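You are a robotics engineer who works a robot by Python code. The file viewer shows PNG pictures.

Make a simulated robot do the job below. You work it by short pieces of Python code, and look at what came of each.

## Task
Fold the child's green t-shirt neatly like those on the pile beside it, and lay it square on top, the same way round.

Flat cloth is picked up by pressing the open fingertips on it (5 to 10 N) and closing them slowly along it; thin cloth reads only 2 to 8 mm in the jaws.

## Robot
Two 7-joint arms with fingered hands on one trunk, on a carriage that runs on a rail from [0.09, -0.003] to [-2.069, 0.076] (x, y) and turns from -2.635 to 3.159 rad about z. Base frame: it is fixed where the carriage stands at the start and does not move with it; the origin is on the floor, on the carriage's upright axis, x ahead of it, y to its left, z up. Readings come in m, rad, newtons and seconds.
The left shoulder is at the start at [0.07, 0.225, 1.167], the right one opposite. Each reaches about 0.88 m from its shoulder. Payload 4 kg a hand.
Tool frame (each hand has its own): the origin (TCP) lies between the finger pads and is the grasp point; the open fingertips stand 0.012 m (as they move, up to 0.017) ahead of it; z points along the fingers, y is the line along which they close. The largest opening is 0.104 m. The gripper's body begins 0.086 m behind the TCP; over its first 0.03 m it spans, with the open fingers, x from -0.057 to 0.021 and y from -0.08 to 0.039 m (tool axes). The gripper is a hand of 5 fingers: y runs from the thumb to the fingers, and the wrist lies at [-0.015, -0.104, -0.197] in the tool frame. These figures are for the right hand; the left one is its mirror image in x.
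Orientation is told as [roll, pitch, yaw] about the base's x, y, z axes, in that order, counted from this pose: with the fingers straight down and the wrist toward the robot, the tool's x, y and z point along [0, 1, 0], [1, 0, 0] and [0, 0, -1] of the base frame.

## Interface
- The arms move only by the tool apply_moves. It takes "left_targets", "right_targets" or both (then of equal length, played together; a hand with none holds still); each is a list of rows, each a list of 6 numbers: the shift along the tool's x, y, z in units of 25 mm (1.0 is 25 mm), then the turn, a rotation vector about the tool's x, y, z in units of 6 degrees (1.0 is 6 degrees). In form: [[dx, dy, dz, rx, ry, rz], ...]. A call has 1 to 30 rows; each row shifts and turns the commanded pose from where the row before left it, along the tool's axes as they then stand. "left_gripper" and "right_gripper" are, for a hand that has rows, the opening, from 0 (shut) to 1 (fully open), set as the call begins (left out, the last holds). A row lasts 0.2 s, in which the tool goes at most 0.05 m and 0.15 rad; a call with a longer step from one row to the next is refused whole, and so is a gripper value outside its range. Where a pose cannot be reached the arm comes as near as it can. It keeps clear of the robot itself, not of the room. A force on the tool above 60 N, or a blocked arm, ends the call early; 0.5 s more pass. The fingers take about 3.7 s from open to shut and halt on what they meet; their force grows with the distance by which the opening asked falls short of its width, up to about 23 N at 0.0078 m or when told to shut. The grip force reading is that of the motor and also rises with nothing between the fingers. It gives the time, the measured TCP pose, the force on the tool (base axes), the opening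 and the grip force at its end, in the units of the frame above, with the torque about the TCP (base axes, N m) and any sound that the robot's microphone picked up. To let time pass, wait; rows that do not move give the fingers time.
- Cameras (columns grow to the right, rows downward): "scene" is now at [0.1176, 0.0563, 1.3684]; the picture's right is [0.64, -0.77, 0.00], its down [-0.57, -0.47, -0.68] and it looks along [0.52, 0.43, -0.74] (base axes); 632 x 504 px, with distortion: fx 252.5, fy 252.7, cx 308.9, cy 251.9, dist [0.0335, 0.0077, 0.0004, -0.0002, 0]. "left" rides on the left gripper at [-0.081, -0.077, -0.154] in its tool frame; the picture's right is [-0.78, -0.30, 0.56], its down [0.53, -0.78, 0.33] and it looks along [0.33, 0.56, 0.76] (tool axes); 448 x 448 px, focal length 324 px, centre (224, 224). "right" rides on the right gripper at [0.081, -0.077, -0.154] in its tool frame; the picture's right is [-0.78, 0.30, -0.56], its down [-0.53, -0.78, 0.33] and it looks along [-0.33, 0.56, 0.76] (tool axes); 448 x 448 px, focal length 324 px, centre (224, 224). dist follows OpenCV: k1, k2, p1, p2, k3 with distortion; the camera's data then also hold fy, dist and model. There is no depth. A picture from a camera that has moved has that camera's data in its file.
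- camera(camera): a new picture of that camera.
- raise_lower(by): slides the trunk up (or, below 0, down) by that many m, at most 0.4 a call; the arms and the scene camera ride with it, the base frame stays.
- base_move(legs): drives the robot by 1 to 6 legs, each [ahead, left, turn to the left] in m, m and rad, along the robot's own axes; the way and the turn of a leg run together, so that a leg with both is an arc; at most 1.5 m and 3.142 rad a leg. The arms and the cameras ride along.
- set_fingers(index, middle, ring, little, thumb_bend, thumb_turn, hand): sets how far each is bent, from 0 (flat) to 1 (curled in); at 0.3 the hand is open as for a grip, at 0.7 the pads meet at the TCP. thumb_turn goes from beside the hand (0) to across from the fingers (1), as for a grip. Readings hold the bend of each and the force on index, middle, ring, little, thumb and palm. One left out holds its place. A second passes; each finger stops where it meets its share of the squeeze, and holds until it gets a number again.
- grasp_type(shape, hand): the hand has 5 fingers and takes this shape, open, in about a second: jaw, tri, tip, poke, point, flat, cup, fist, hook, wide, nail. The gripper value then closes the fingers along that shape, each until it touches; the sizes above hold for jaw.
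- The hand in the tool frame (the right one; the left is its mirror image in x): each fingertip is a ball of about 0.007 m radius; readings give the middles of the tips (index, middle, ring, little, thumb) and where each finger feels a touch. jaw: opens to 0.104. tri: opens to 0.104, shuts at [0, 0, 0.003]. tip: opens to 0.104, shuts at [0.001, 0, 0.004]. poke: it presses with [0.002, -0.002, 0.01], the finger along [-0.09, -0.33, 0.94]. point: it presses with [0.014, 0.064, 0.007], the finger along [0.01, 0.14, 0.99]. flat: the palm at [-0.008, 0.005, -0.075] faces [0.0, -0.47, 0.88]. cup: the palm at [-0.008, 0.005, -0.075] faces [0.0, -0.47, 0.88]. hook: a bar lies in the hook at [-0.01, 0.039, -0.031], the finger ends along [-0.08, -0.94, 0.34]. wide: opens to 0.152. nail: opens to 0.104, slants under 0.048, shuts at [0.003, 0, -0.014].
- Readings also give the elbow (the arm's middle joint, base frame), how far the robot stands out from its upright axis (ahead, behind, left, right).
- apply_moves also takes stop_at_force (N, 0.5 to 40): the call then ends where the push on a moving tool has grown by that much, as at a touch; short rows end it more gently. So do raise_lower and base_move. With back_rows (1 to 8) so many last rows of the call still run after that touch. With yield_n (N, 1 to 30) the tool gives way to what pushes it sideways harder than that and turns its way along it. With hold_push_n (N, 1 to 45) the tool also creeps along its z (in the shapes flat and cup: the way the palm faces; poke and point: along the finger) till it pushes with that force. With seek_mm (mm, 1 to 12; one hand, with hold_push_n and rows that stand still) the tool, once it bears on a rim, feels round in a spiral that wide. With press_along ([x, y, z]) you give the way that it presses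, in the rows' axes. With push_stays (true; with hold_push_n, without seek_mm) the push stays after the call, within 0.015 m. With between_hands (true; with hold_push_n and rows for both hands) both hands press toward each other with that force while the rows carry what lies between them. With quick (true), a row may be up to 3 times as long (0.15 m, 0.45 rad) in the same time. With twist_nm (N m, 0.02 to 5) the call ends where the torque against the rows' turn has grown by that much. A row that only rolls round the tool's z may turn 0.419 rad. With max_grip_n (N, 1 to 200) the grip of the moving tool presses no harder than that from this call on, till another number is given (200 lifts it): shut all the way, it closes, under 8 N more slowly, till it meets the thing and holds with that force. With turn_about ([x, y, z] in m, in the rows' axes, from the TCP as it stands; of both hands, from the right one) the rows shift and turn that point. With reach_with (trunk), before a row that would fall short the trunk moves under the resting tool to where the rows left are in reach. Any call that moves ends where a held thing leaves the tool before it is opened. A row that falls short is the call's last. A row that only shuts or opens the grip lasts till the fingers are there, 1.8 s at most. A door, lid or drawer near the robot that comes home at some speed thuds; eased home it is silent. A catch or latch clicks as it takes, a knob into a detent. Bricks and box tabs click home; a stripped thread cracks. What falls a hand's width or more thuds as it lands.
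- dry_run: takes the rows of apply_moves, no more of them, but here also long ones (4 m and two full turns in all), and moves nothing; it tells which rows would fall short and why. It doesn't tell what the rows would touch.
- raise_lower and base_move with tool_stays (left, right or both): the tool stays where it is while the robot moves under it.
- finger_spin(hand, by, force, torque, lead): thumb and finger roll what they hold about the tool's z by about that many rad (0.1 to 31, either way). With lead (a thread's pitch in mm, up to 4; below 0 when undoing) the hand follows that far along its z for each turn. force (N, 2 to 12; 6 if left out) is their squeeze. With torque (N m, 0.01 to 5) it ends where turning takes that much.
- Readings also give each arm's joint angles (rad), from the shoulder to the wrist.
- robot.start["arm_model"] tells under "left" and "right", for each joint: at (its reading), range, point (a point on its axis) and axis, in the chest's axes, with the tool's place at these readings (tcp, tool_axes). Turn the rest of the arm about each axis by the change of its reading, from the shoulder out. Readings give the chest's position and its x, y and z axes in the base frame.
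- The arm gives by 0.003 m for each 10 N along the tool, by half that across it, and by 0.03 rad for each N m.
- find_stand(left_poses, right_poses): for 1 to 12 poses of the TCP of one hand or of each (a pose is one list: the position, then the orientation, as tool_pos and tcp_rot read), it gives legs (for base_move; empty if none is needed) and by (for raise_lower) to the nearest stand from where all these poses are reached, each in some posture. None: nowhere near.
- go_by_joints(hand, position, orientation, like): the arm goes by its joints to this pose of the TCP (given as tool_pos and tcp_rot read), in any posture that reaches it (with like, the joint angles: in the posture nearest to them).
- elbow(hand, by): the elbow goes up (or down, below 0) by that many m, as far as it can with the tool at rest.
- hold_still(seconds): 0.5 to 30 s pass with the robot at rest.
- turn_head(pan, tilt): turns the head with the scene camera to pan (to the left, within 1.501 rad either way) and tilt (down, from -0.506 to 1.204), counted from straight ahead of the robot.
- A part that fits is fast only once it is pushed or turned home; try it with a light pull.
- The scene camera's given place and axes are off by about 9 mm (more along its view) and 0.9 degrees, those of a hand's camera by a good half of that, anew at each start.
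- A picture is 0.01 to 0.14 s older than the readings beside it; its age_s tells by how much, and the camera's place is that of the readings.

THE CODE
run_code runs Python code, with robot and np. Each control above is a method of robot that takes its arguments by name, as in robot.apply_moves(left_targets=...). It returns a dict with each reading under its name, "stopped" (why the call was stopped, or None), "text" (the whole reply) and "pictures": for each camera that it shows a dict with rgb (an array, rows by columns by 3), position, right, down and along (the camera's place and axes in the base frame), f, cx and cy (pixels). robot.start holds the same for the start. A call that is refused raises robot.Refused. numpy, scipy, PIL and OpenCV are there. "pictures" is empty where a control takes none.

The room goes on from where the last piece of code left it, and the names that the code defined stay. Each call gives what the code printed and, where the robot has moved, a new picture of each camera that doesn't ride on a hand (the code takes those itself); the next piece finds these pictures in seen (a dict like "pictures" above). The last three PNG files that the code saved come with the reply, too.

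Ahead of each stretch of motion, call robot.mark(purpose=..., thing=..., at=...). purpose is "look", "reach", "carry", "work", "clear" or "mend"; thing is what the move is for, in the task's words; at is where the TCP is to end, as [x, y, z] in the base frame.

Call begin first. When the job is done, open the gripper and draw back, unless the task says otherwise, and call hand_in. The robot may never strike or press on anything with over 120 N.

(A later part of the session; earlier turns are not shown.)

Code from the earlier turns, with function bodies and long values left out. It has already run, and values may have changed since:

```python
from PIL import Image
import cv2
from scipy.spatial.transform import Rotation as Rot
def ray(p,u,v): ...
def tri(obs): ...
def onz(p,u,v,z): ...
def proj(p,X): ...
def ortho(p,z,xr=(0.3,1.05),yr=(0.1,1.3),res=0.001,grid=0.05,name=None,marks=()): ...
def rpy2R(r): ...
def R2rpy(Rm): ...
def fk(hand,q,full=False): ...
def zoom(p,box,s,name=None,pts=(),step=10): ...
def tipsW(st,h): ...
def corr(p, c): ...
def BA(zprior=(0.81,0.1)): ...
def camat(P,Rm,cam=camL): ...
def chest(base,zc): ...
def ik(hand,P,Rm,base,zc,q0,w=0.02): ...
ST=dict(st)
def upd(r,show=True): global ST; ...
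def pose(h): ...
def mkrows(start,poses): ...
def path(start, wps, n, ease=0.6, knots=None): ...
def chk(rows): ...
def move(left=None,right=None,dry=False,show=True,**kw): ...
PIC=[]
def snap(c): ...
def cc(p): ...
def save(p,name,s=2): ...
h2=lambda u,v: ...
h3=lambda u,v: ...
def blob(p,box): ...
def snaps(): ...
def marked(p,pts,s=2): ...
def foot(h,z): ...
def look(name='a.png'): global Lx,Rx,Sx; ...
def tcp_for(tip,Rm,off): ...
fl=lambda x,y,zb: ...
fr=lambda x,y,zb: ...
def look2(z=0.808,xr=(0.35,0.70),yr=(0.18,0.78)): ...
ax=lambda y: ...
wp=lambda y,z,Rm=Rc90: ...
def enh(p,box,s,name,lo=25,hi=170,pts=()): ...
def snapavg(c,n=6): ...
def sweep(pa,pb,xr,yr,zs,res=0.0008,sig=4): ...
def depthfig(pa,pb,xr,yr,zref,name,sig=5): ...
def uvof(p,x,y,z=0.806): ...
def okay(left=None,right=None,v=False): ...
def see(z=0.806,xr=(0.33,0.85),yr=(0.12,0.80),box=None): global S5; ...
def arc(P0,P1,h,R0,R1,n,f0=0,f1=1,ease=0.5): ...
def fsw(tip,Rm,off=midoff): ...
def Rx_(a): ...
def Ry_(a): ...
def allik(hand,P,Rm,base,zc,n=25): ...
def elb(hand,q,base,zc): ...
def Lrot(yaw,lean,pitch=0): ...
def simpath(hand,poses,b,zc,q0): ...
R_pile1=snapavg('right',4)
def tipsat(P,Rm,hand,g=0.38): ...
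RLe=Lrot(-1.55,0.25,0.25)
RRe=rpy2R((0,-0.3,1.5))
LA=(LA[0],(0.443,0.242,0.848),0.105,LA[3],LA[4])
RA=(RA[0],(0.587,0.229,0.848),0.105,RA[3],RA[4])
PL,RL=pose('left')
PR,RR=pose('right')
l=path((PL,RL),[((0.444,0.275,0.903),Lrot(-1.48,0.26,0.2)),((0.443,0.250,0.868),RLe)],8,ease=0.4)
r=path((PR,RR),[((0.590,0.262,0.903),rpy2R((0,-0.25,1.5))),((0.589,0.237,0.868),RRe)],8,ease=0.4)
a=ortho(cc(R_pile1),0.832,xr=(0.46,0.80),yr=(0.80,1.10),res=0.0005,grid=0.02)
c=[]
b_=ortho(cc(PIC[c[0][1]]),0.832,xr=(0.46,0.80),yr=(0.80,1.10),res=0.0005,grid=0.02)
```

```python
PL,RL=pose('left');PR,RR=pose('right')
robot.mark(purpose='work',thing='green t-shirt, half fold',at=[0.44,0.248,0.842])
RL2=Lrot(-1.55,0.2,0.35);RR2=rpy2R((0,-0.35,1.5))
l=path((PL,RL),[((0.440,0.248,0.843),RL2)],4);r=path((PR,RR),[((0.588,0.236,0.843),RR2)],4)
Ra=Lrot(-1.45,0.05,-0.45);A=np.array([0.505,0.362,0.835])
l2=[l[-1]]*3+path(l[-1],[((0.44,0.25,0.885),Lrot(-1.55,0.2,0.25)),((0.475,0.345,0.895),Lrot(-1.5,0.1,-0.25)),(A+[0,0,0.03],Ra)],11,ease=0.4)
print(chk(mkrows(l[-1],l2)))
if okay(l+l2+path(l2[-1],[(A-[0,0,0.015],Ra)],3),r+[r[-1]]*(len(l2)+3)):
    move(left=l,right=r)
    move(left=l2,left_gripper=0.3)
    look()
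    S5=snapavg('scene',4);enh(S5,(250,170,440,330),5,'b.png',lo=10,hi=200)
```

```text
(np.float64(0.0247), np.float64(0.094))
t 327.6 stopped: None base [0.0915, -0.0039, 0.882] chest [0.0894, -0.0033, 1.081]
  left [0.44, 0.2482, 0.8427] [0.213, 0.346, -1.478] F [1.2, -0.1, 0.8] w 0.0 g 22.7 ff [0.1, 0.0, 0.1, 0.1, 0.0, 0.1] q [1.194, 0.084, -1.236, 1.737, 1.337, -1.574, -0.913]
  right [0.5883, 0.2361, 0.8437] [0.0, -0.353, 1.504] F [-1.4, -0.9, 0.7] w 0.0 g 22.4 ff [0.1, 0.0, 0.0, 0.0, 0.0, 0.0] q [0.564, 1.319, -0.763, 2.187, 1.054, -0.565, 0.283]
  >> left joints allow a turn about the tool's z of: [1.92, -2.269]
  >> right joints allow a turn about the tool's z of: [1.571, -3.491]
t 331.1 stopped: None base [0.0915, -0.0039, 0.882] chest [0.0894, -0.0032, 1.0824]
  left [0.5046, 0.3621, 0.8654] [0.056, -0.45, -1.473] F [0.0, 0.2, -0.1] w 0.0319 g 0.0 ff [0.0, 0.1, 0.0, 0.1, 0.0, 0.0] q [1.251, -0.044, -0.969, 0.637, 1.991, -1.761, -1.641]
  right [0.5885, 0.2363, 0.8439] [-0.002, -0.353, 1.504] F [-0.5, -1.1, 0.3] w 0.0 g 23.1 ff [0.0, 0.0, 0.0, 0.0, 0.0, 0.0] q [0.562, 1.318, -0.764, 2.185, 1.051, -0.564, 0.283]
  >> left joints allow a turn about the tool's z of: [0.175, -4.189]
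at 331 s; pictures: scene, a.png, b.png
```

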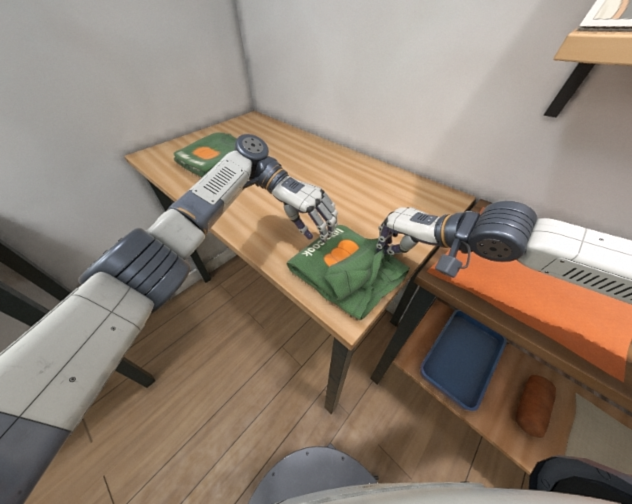

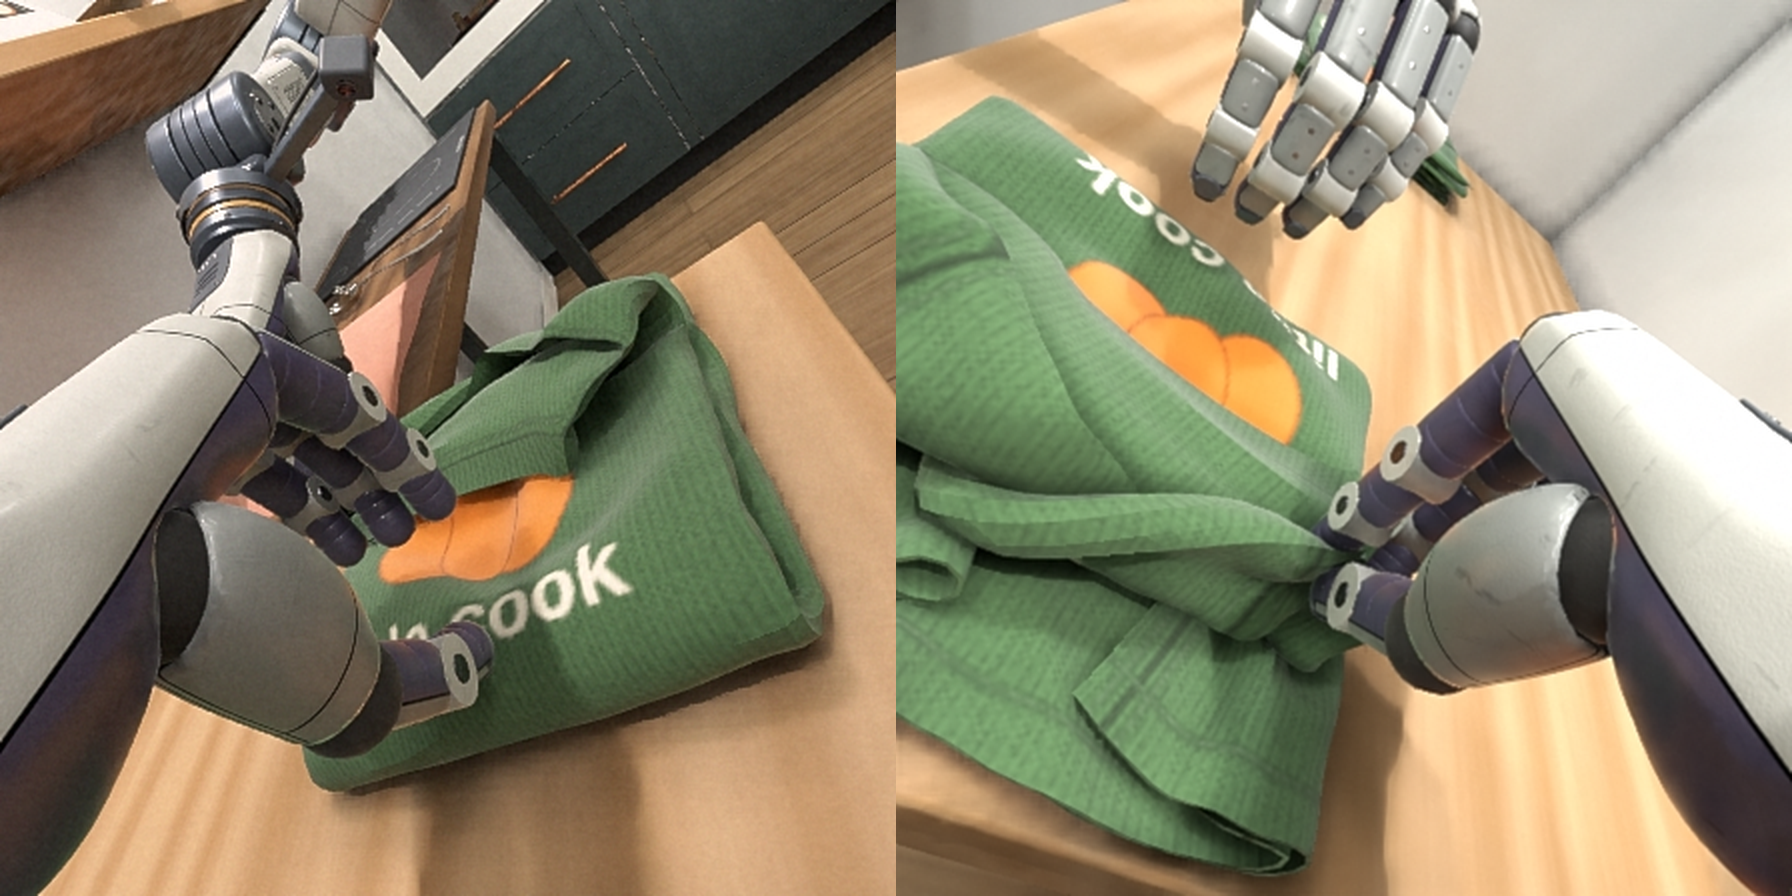

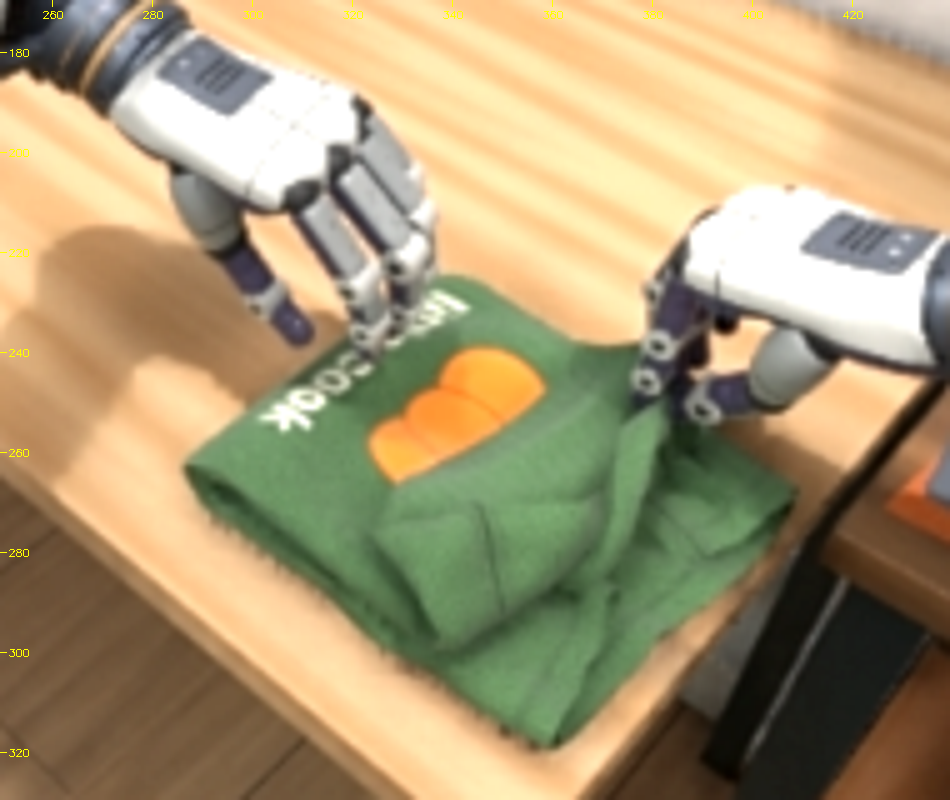

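```python
PL,RL=pose('left');PR,RR=pose('right')
robot.mark(purpose='work',thing='green t-shirt, collar end',at=[0.57,0.14,0.84])
Ra=Lrot(-1.45,0.03,-0.3);A=np.array([0.487,0.364,0.826])
l=path((PL,RL),[(A,Ra)],7)
Rw=rpy2R((0,0.22,1.52))
s0=fsw((0.574,0.312,0.862),Rw);s1=fsw((0.574,0.310,0.830),Rw);s2=fsw((0.570,0.150,0.826),Rw)
r=[(PR,RR)]*2+path((PR,RR),[(PR+[0,0.002,0.03],RR),s0],9,ease=0.4)
l=l+[l[-1]]*(len(r)-len(l))
print(chk(mkrows((PR,RR),r)))
if okay(l+[l[-1]]*10,r+path(s0,[s1,s2],10)):
    move(left=l,right=r,left_gripper=0.08,right_gripper=0.42,show=False)
    move(left=[pose('left')]*4,hold_push_n=6)
    look()
    S5=snapavg('scene',4);enh(S5,(250,170,440,330),5,'b.png',lo=10,hi=200)
    ortho(cc(Rx),0.828,xr=(0.42,0.68),yr=(0.14,0.42),res=0.0004,grid=0.02,name='c.png',marks=tipsW(ST,'right'))
```

```text
(np.float64(0.0221), np.float64(0.09))
t 335.2 stopped: None base [0.0915, -0.0038, 0.882] chest [0.0893, -0.0034, 1.0814]
  left [0.4874, 0.3616, 0.8184] [0.033, -0.304, -1.463] F [-0.2, 1.7, 4.2] w 0.0057 g 0.6 ff [0.0, 0.1, 0.0, 0.1, 0.1, 0.0] q [1.206, 0.04, -1.101, 0.82, 1.951, -1.656, -1.6]
  right [0.5695, 0.2847, 0.8715] [-0.003, 0.216, 1.515] F [-0.5, -0.5, 0.1] w 0.0436 g 0.1 ff [0.1, 0.0, 0.0, 0.1, 0.1, 0.0] q [1.087, 0.817, -0.923, 1.892, 1.215, -1.517, 0.269]
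  >> left joints allow a turn about the tool's z of: [0.524, -4.538]
at 336 s; pictures: scene, a.png, b.png, c.png
```

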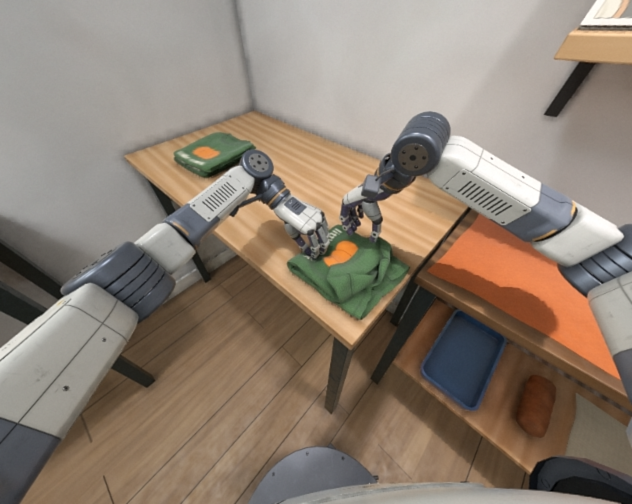

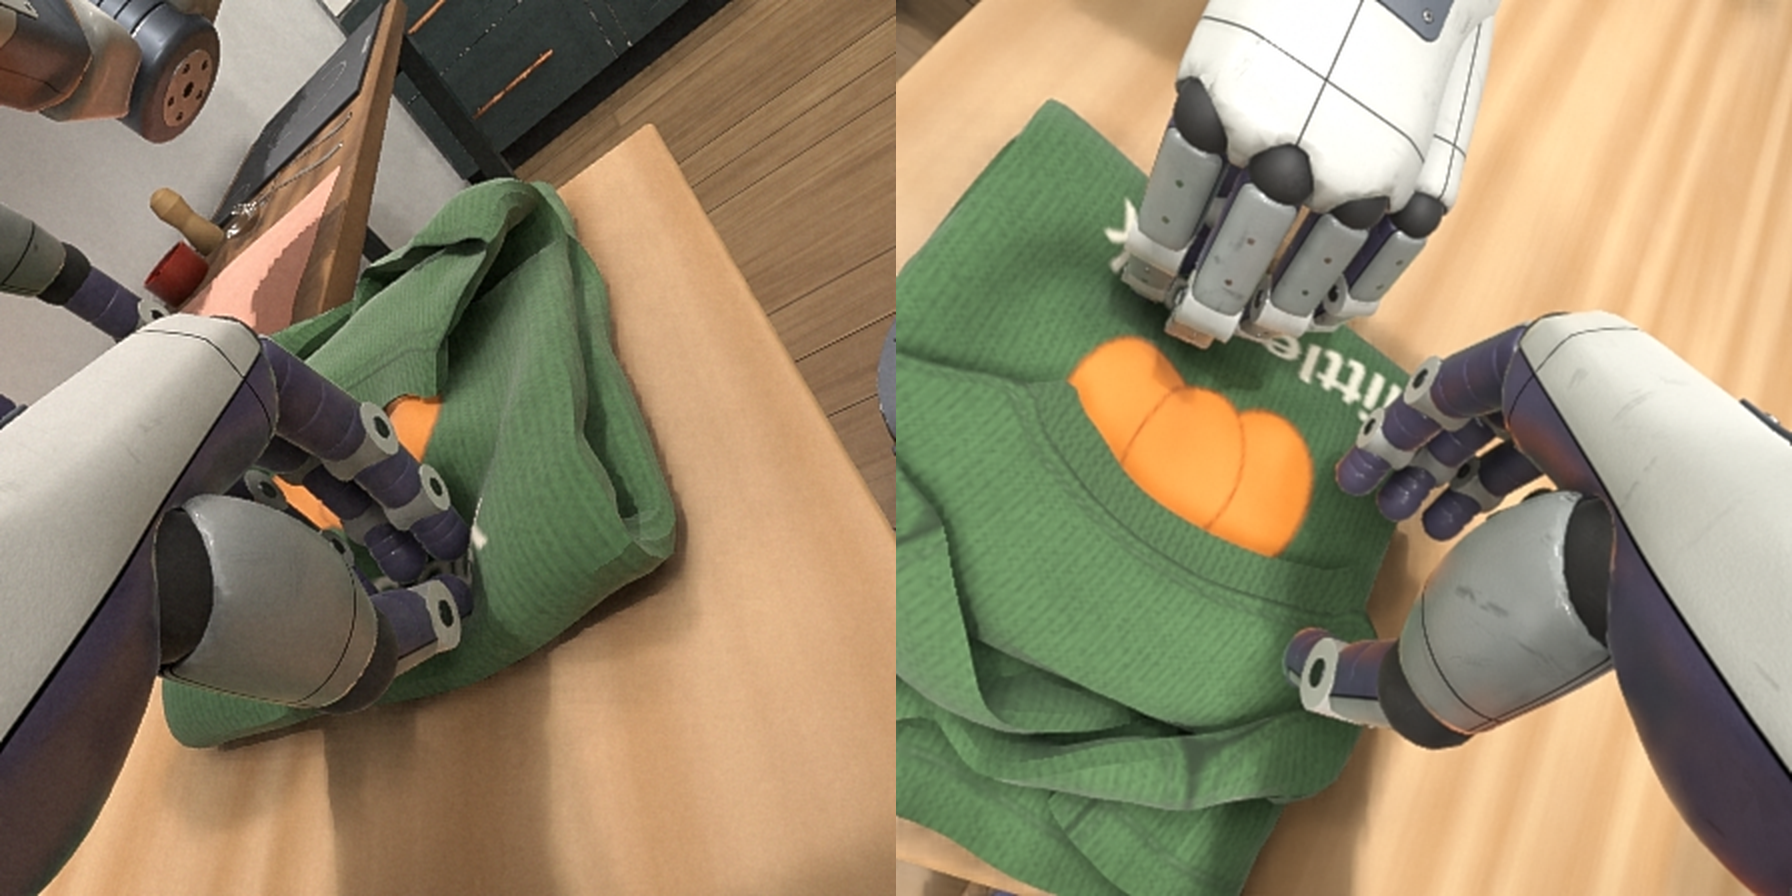

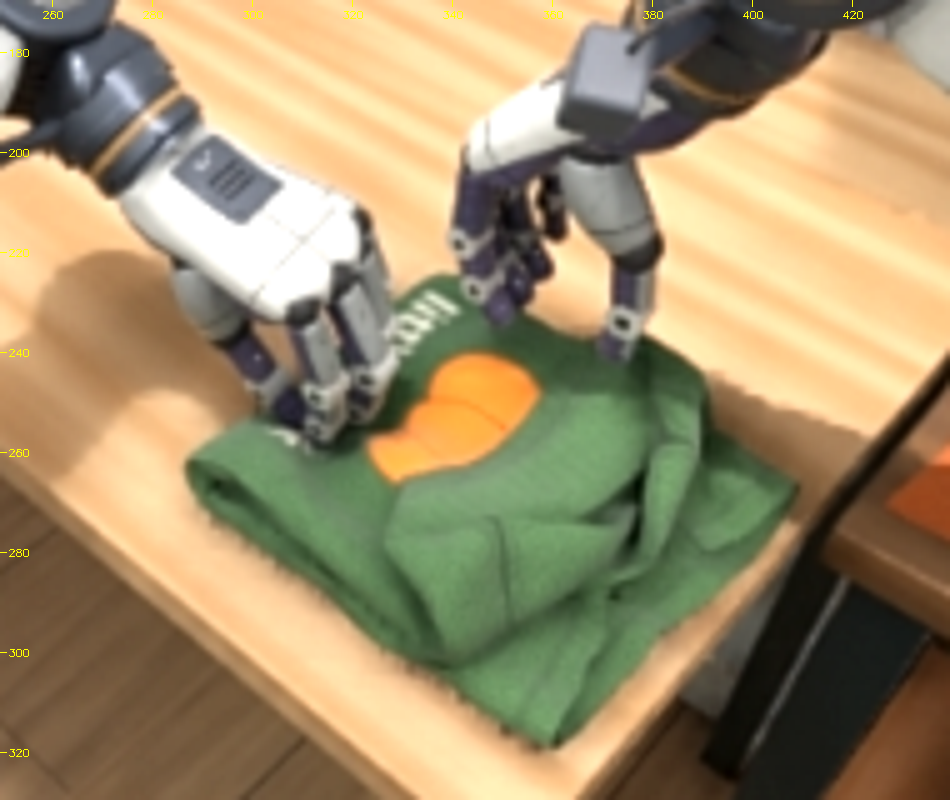

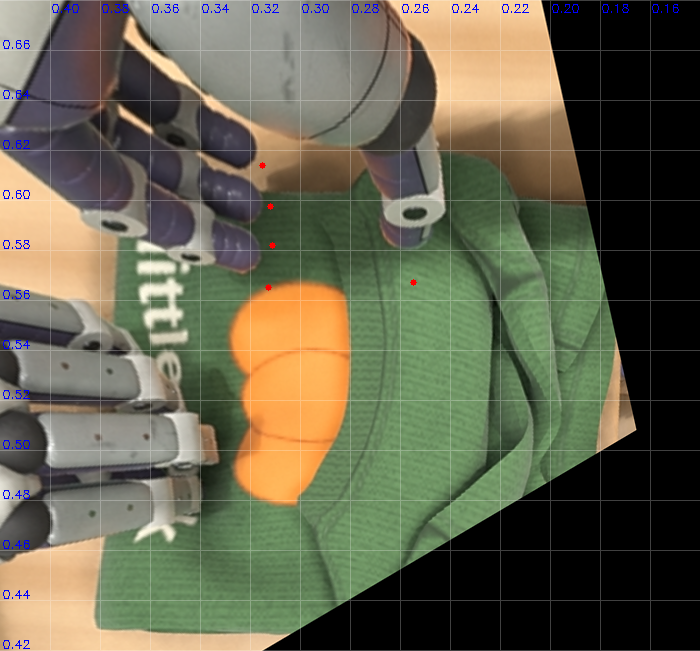

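```python
PR,RR=pose('right')
Rw=rpy2R((0,0.28,1.52))
s1=fsw((0.568,0.305,0.830),Rw);s2=fsw((0.566,0.225,0.830),Rw);s3=fsw((0.564,0.150,0.826),Rw);s4=fsw((0.564,0.135,0.86),Rw)
r=path((PR,RR),[s1],4)+path(s1,[s2,s3],13,ease=0.3)+path(s3,[s4],3)
if okay(right=r):
    move(right=r)
    look()
    S5=snapavg('scene',4);enh(S5,(250,170,440,330),5,'b.png',lo=10,hi=200)
    ortho(cc(Rx),0.826,xr=(0.38,0.68),yr=(0.10,0.42),res=0.0004,grid=0.02,name='c.png')
```

```text
t 340.0 stopped: None base [0.0915, -0.0039, 0.882] chest [0.0894, -0.0033, 1.0813]
  left [0.4875, 0.3614, 0.8182] [0.033, -0.304, -1.463] F [-0.1, 1.2, 3.9] w 0.0057 g 0.3 ff [0.1, 0.1, 0.0, 0.0, 0.0, 0.0] q [1.206, 0.04, -1.101, 0.82, 1.951, -1.655, -1.6]
  right [0.5596, 0.1085, 0.8717] [0.003, 0.279, 1.518] F [-0.7, -0.1, -0.2] w 0.0436 g 0.0 ff [0.0, 0.1, 0.0, 0.1, 0.1, 0.1] q [0.86, 1.389, -0.775, 2.297, 1.47, -1.361, 0.222]
  >> right joints allow a turn about the tool's z of: [2.618, -3.316]
at 340 s; pictures: scene, a.png, b.png, c.png
```

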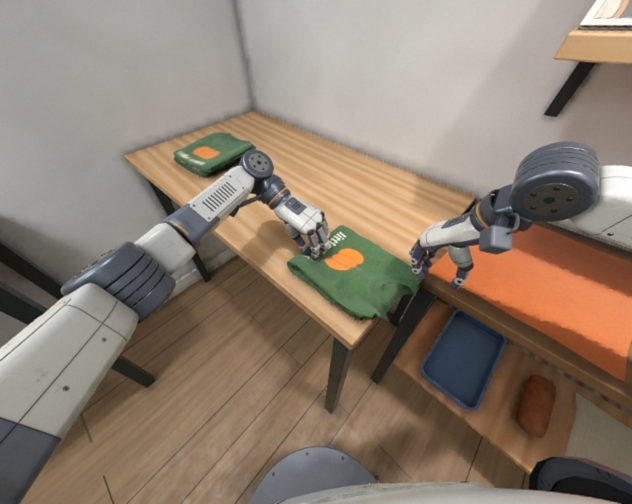

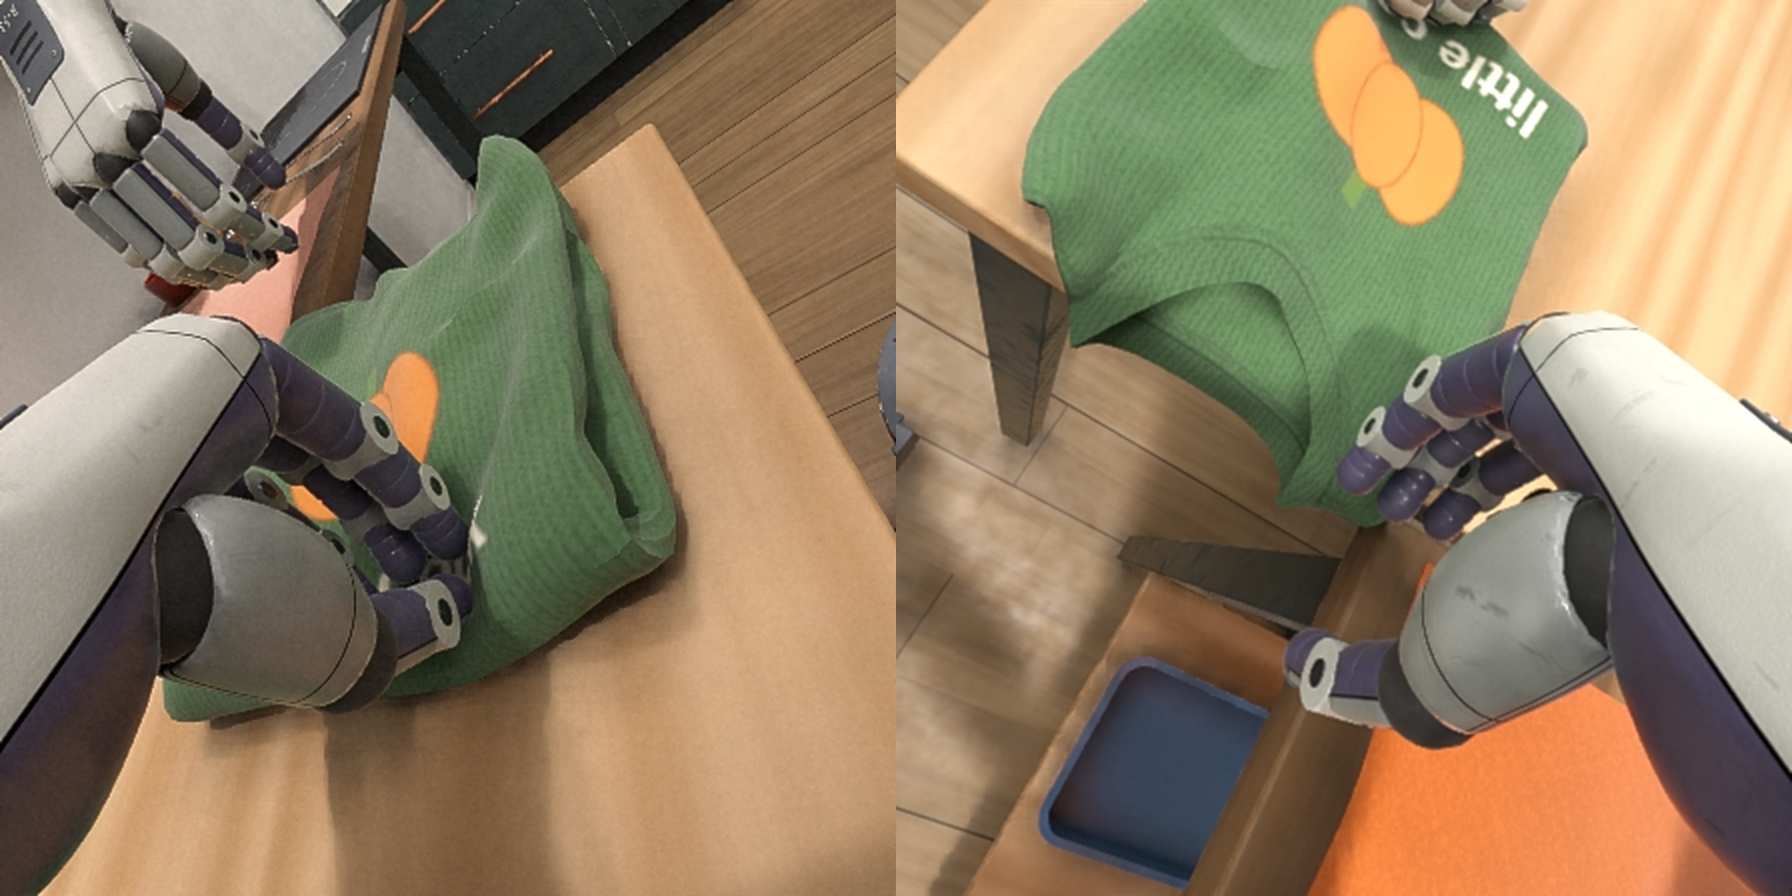

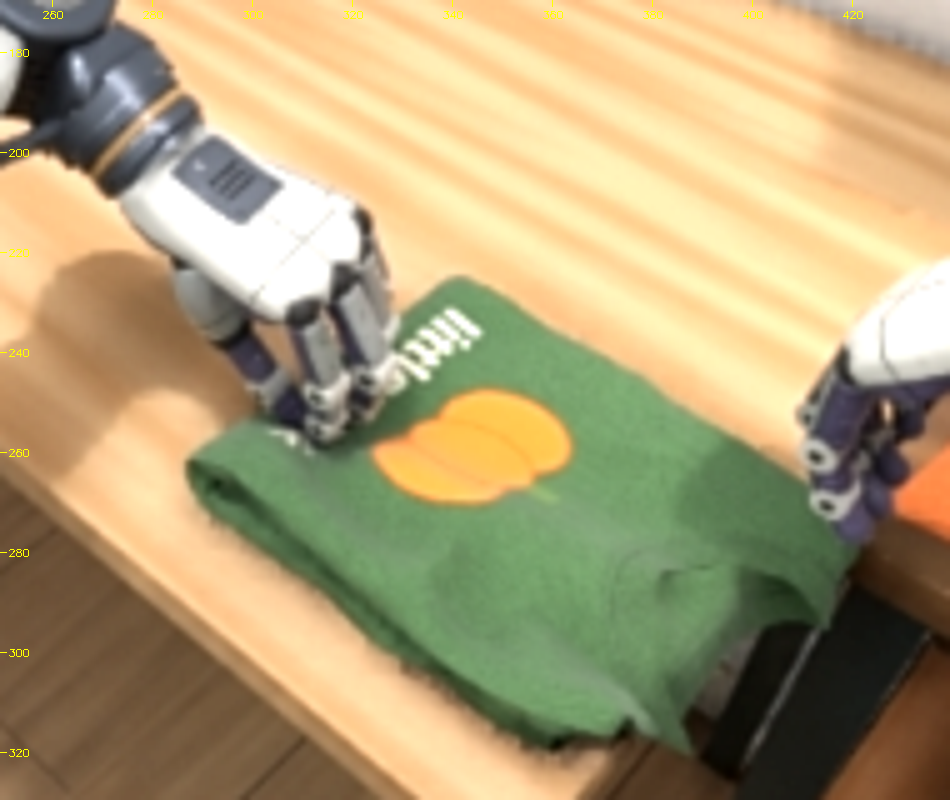

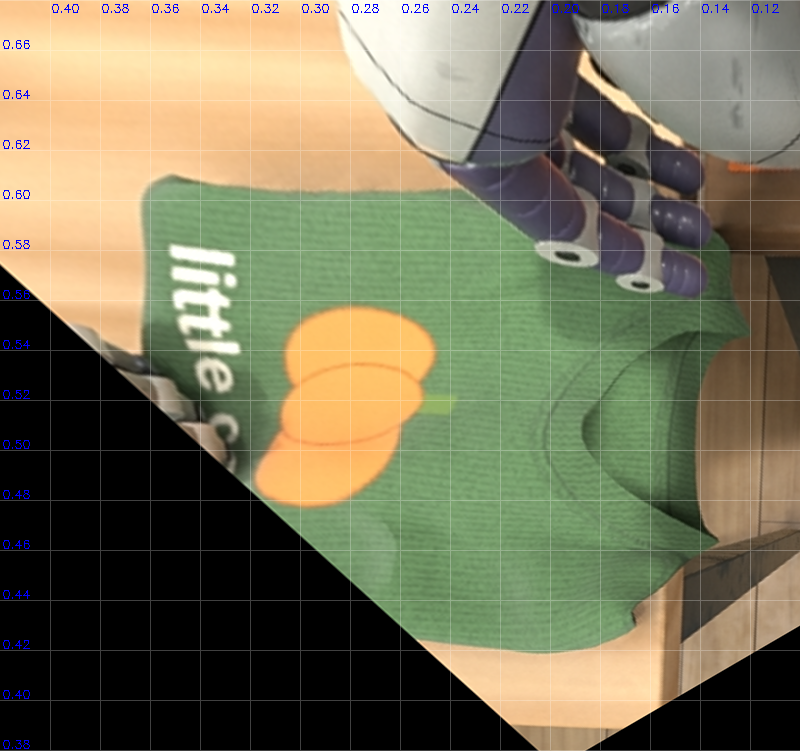

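```python
PL,RL=pose('left');PR,RR=pose('right')
robot.mark(purpose='work',thing='green t-shirt',at=[0.49,0.425,0.818])
l=path((PL,RL),[(PL+[0.002,0.062,0],Rot.from_rotvec([0,0,0.12]).as_matrix()@RL)],9)
r=path((PR,RR),[(PR+[0,0,0.04],RR),((0.55,0.19,0.965),rpy2R((0,0.3,1.35)))],9)
if okay(l,r):
    move(left=l,right=r)
    look()
    S5=snapavg('scene',4);enh(S5,(240,160,430,320),5,'b.png',lo=10,hi=200)
    ortho(cc(Rx),0.826,xr=(0.38,0.68),yr=(0.15,0.48),res=0.0004,grid=0.02,name='c.png')
```

```text
t 342.4 stopped: None base [0.0915, -0.0039, 0.882] chest [0.0894, -0.0032, 1.0822]
  left [0.4888, 0.4235, 0.8175] [0.028, -0.304, -1.342] F [0.0, -0.6, 1.9] w 0.0057 g 1.0 ff [0.0, 0.0, 0.0, 0.0, 0.0, 0.0] q [1.253, 0.038, -1.066, 0.611, 1.937, -1.679, -1.681]
  right [0.5498, 0.1901, 0.9649] [0.0, 0.304, 1.356] F [-0.5, -0.4, -0.1] w 0.0436 g 0.1 ff [0.0, 0.0, 0.1, 0.0, 0.0, 0.1] q [1.227, 0.981, -0.801, 2.112, 1.459, -1.787, 0.531]
  >> left joints allow a turn about the tool's z of: [0.175, -4.189]
  >> right joints allow a turn about the tool's z of: [2.793, -3.142]
at 346 s; pictures: scene, a.png, b.png, c.png
```

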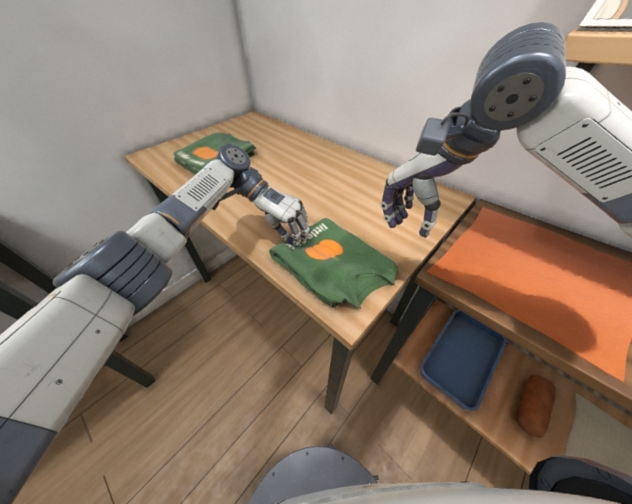

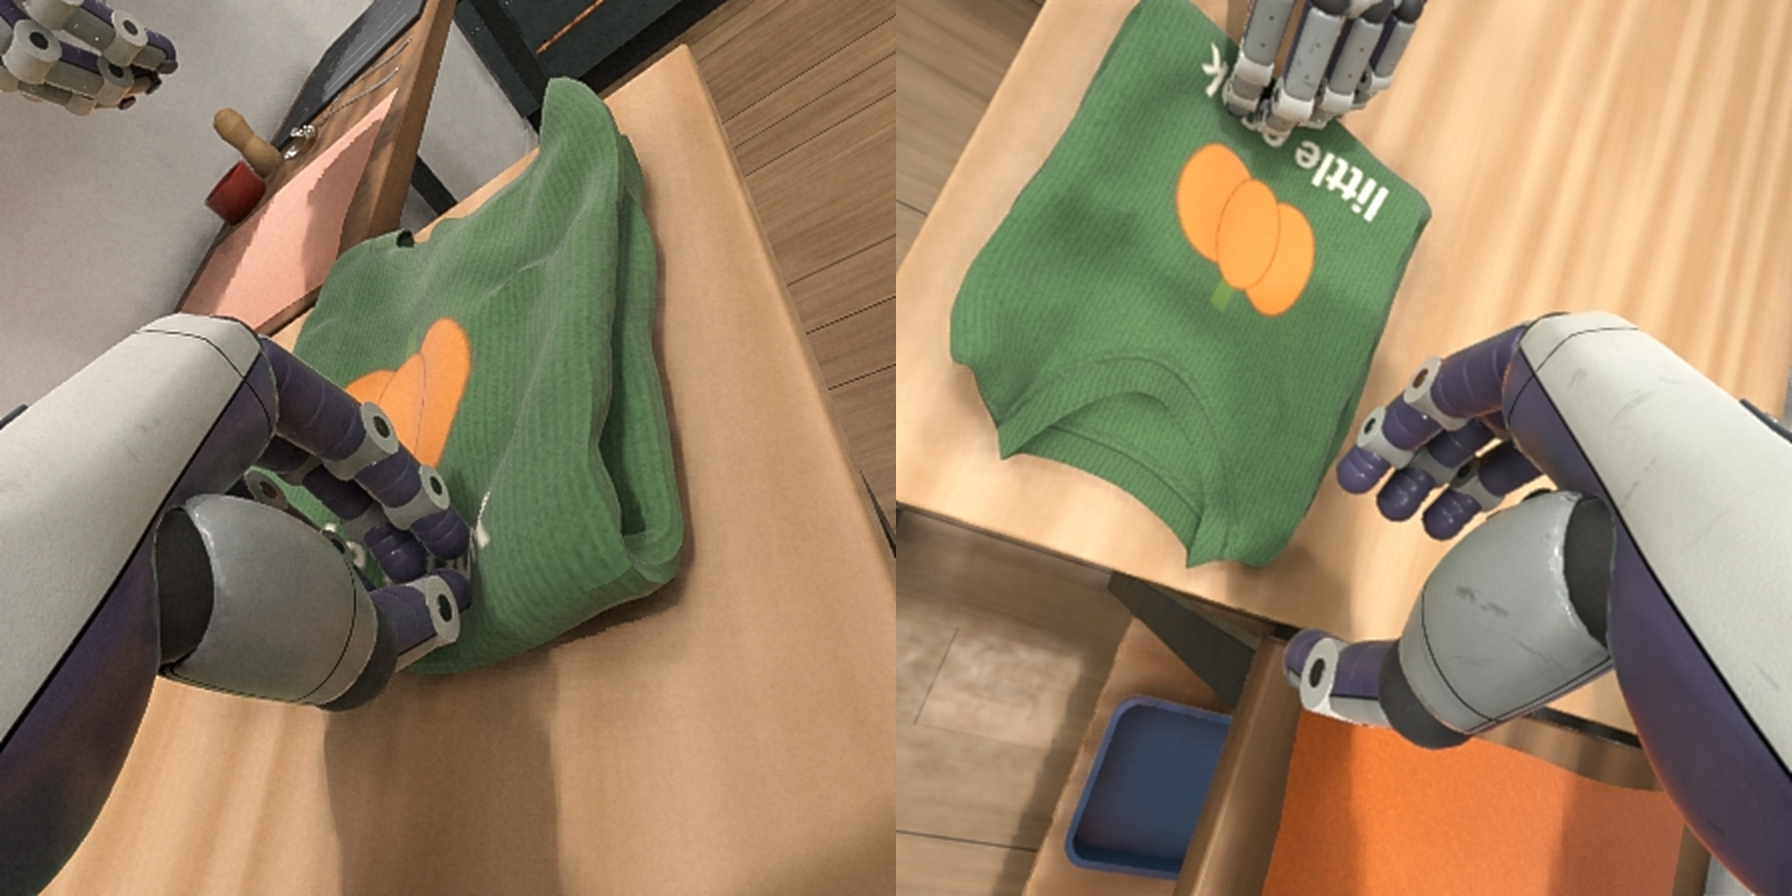

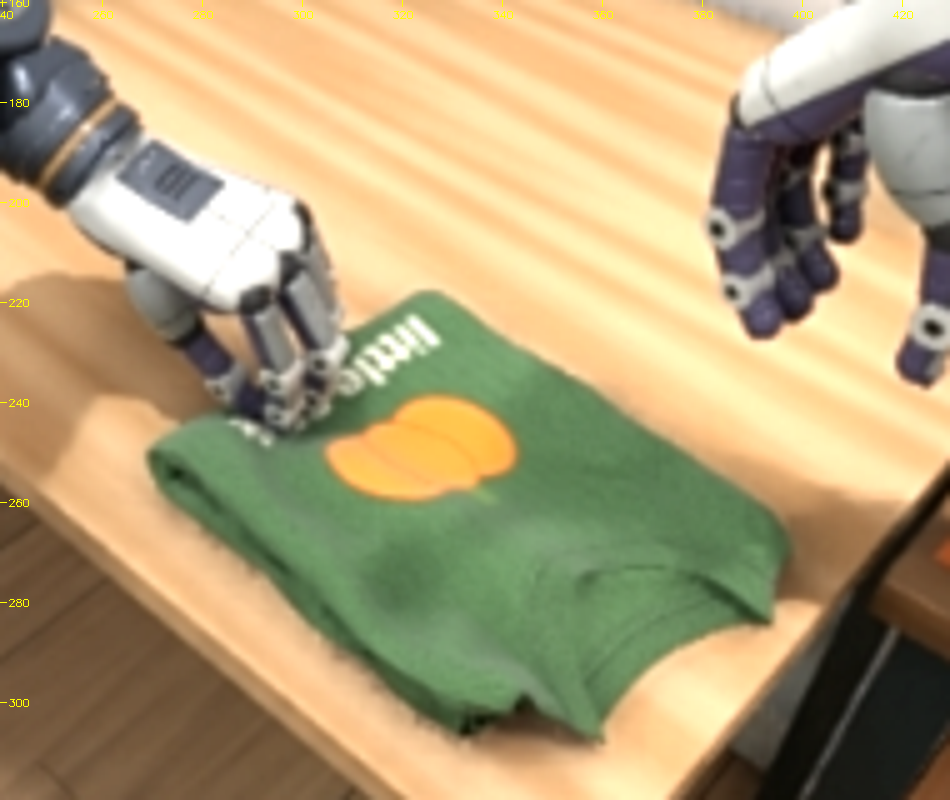

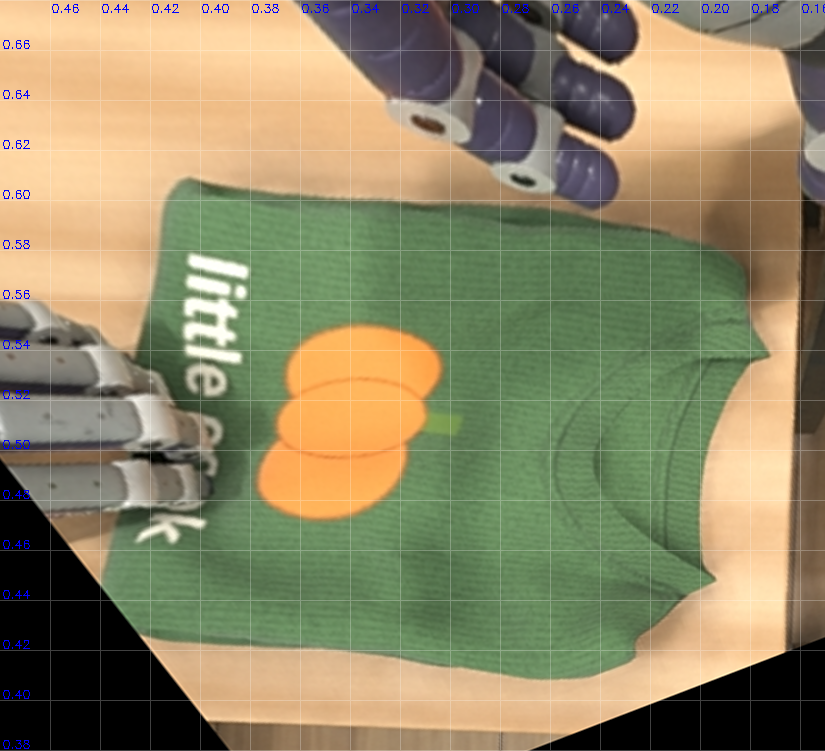

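```python
R5=snapavg('right',5);L5=snapavg('left',5);S5=snapavg('scene',8)
enh(L5,(170,20,370,350),3,'a.png',lo=10,hi=150)
enh(R5,(10,0,290,300),3,'c.png',lo=20,hi=180)
enh(S5,(260,205,405,315),8,'b.png',lo=10,hi=170)
print(cc(L5)['position'],cc(R5)['position'],cc(S5)['position'])
```

```text
[0.3794 0.5159 0.9357] [0.4646 0.1765 1.1339] [0.1851 0.0986 1.2712]
at 354 s; pictures: a.png, c.png, b.png
```

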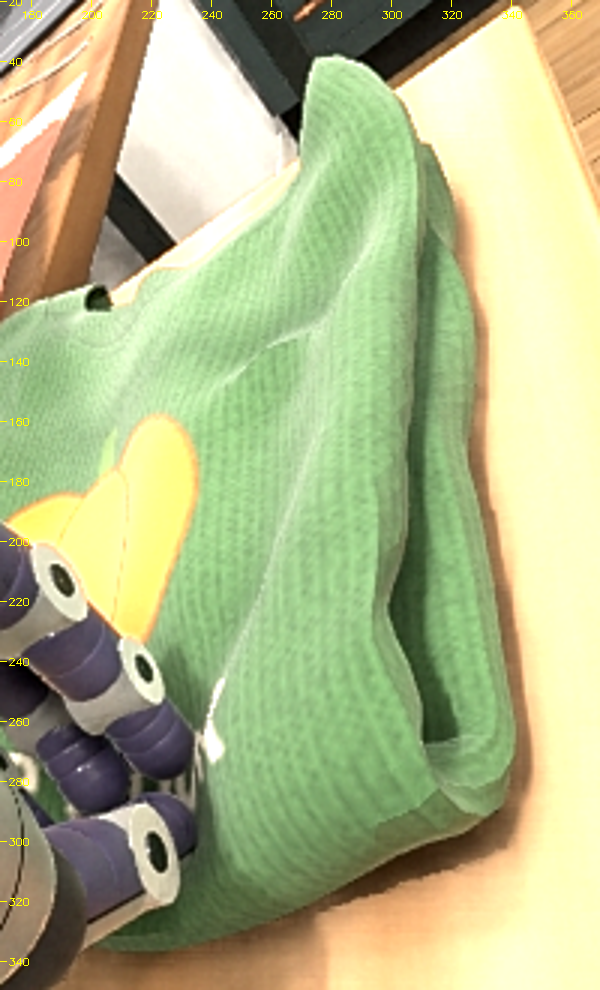

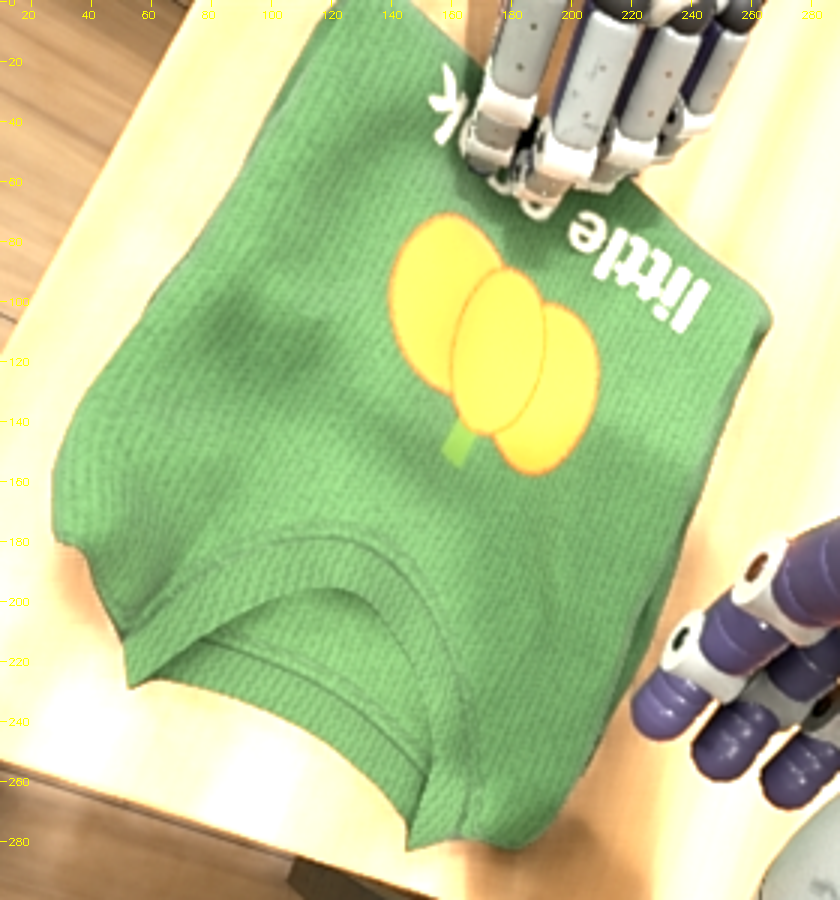

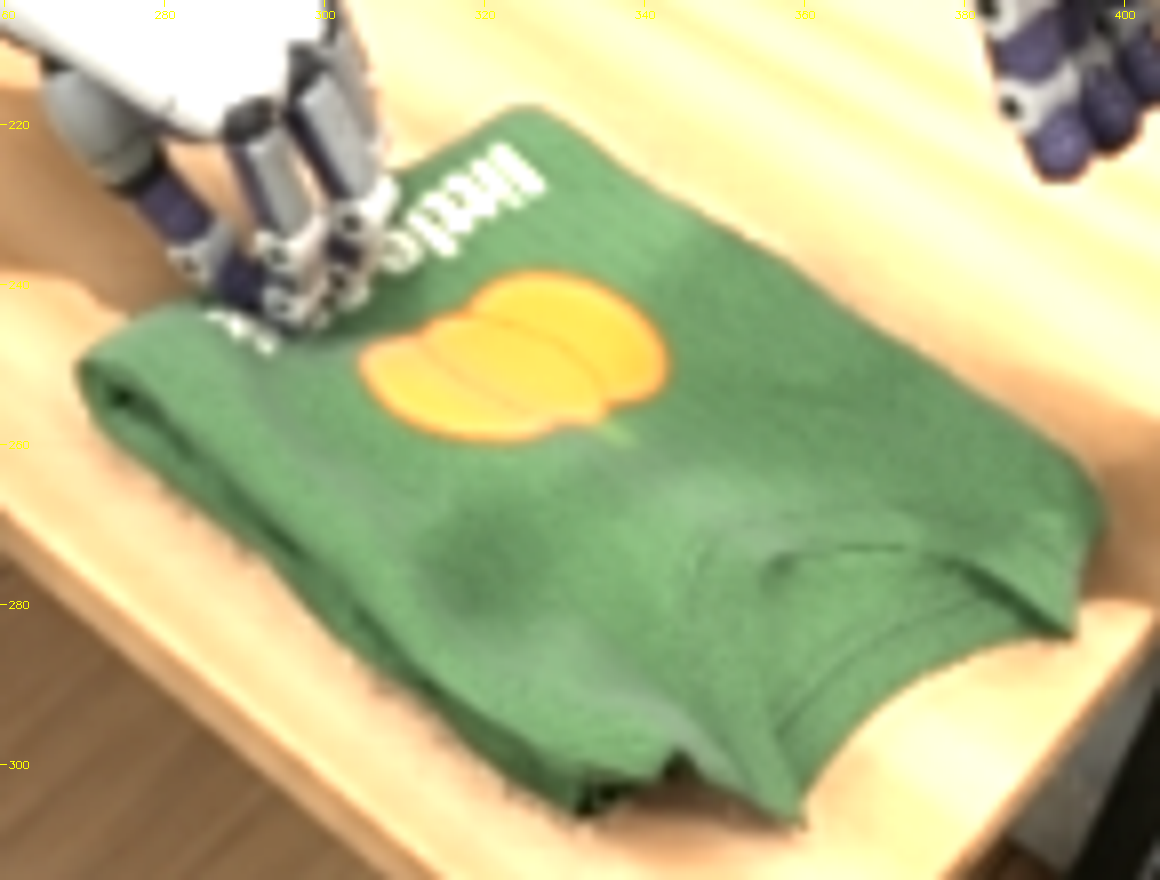

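```python
import inspect
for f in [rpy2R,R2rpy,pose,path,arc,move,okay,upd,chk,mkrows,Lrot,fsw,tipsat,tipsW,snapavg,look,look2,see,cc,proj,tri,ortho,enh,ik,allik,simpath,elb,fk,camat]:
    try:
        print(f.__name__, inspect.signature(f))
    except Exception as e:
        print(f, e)
look()
print(pose('left'), pose('right'))
```

```text
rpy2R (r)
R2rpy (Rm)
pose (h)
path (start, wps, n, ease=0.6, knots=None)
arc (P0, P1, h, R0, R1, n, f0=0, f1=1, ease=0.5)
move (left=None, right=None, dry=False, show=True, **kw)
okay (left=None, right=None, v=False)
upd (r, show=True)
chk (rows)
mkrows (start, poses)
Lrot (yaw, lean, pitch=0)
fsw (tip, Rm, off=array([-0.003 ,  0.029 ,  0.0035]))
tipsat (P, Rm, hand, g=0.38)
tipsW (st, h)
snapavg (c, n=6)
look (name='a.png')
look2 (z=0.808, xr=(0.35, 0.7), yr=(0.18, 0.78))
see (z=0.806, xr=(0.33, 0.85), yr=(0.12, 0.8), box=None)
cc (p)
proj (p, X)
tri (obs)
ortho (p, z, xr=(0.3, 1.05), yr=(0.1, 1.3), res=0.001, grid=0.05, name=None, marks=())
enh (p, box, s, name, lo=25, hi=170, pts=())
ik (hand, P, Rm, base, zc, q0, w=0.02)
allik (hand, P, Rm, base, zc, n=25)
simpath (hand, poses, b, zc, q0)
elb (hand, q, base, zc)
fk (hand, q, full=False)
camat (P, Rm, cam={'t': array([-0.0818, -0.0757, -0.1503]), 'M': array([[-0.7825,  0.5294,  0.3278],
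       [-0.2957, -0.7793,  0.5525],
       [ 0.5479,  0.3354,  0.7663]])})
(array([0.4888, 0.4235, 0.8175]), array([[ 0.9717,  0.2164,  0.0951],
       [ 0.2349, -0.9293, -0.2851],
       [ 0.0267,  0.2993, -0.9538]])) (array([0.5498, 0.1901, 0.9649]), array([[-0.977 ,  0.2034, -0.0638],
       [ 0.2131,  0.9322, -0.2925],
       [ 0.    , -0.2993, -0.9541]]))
at 357 s; pictures: a.png
```

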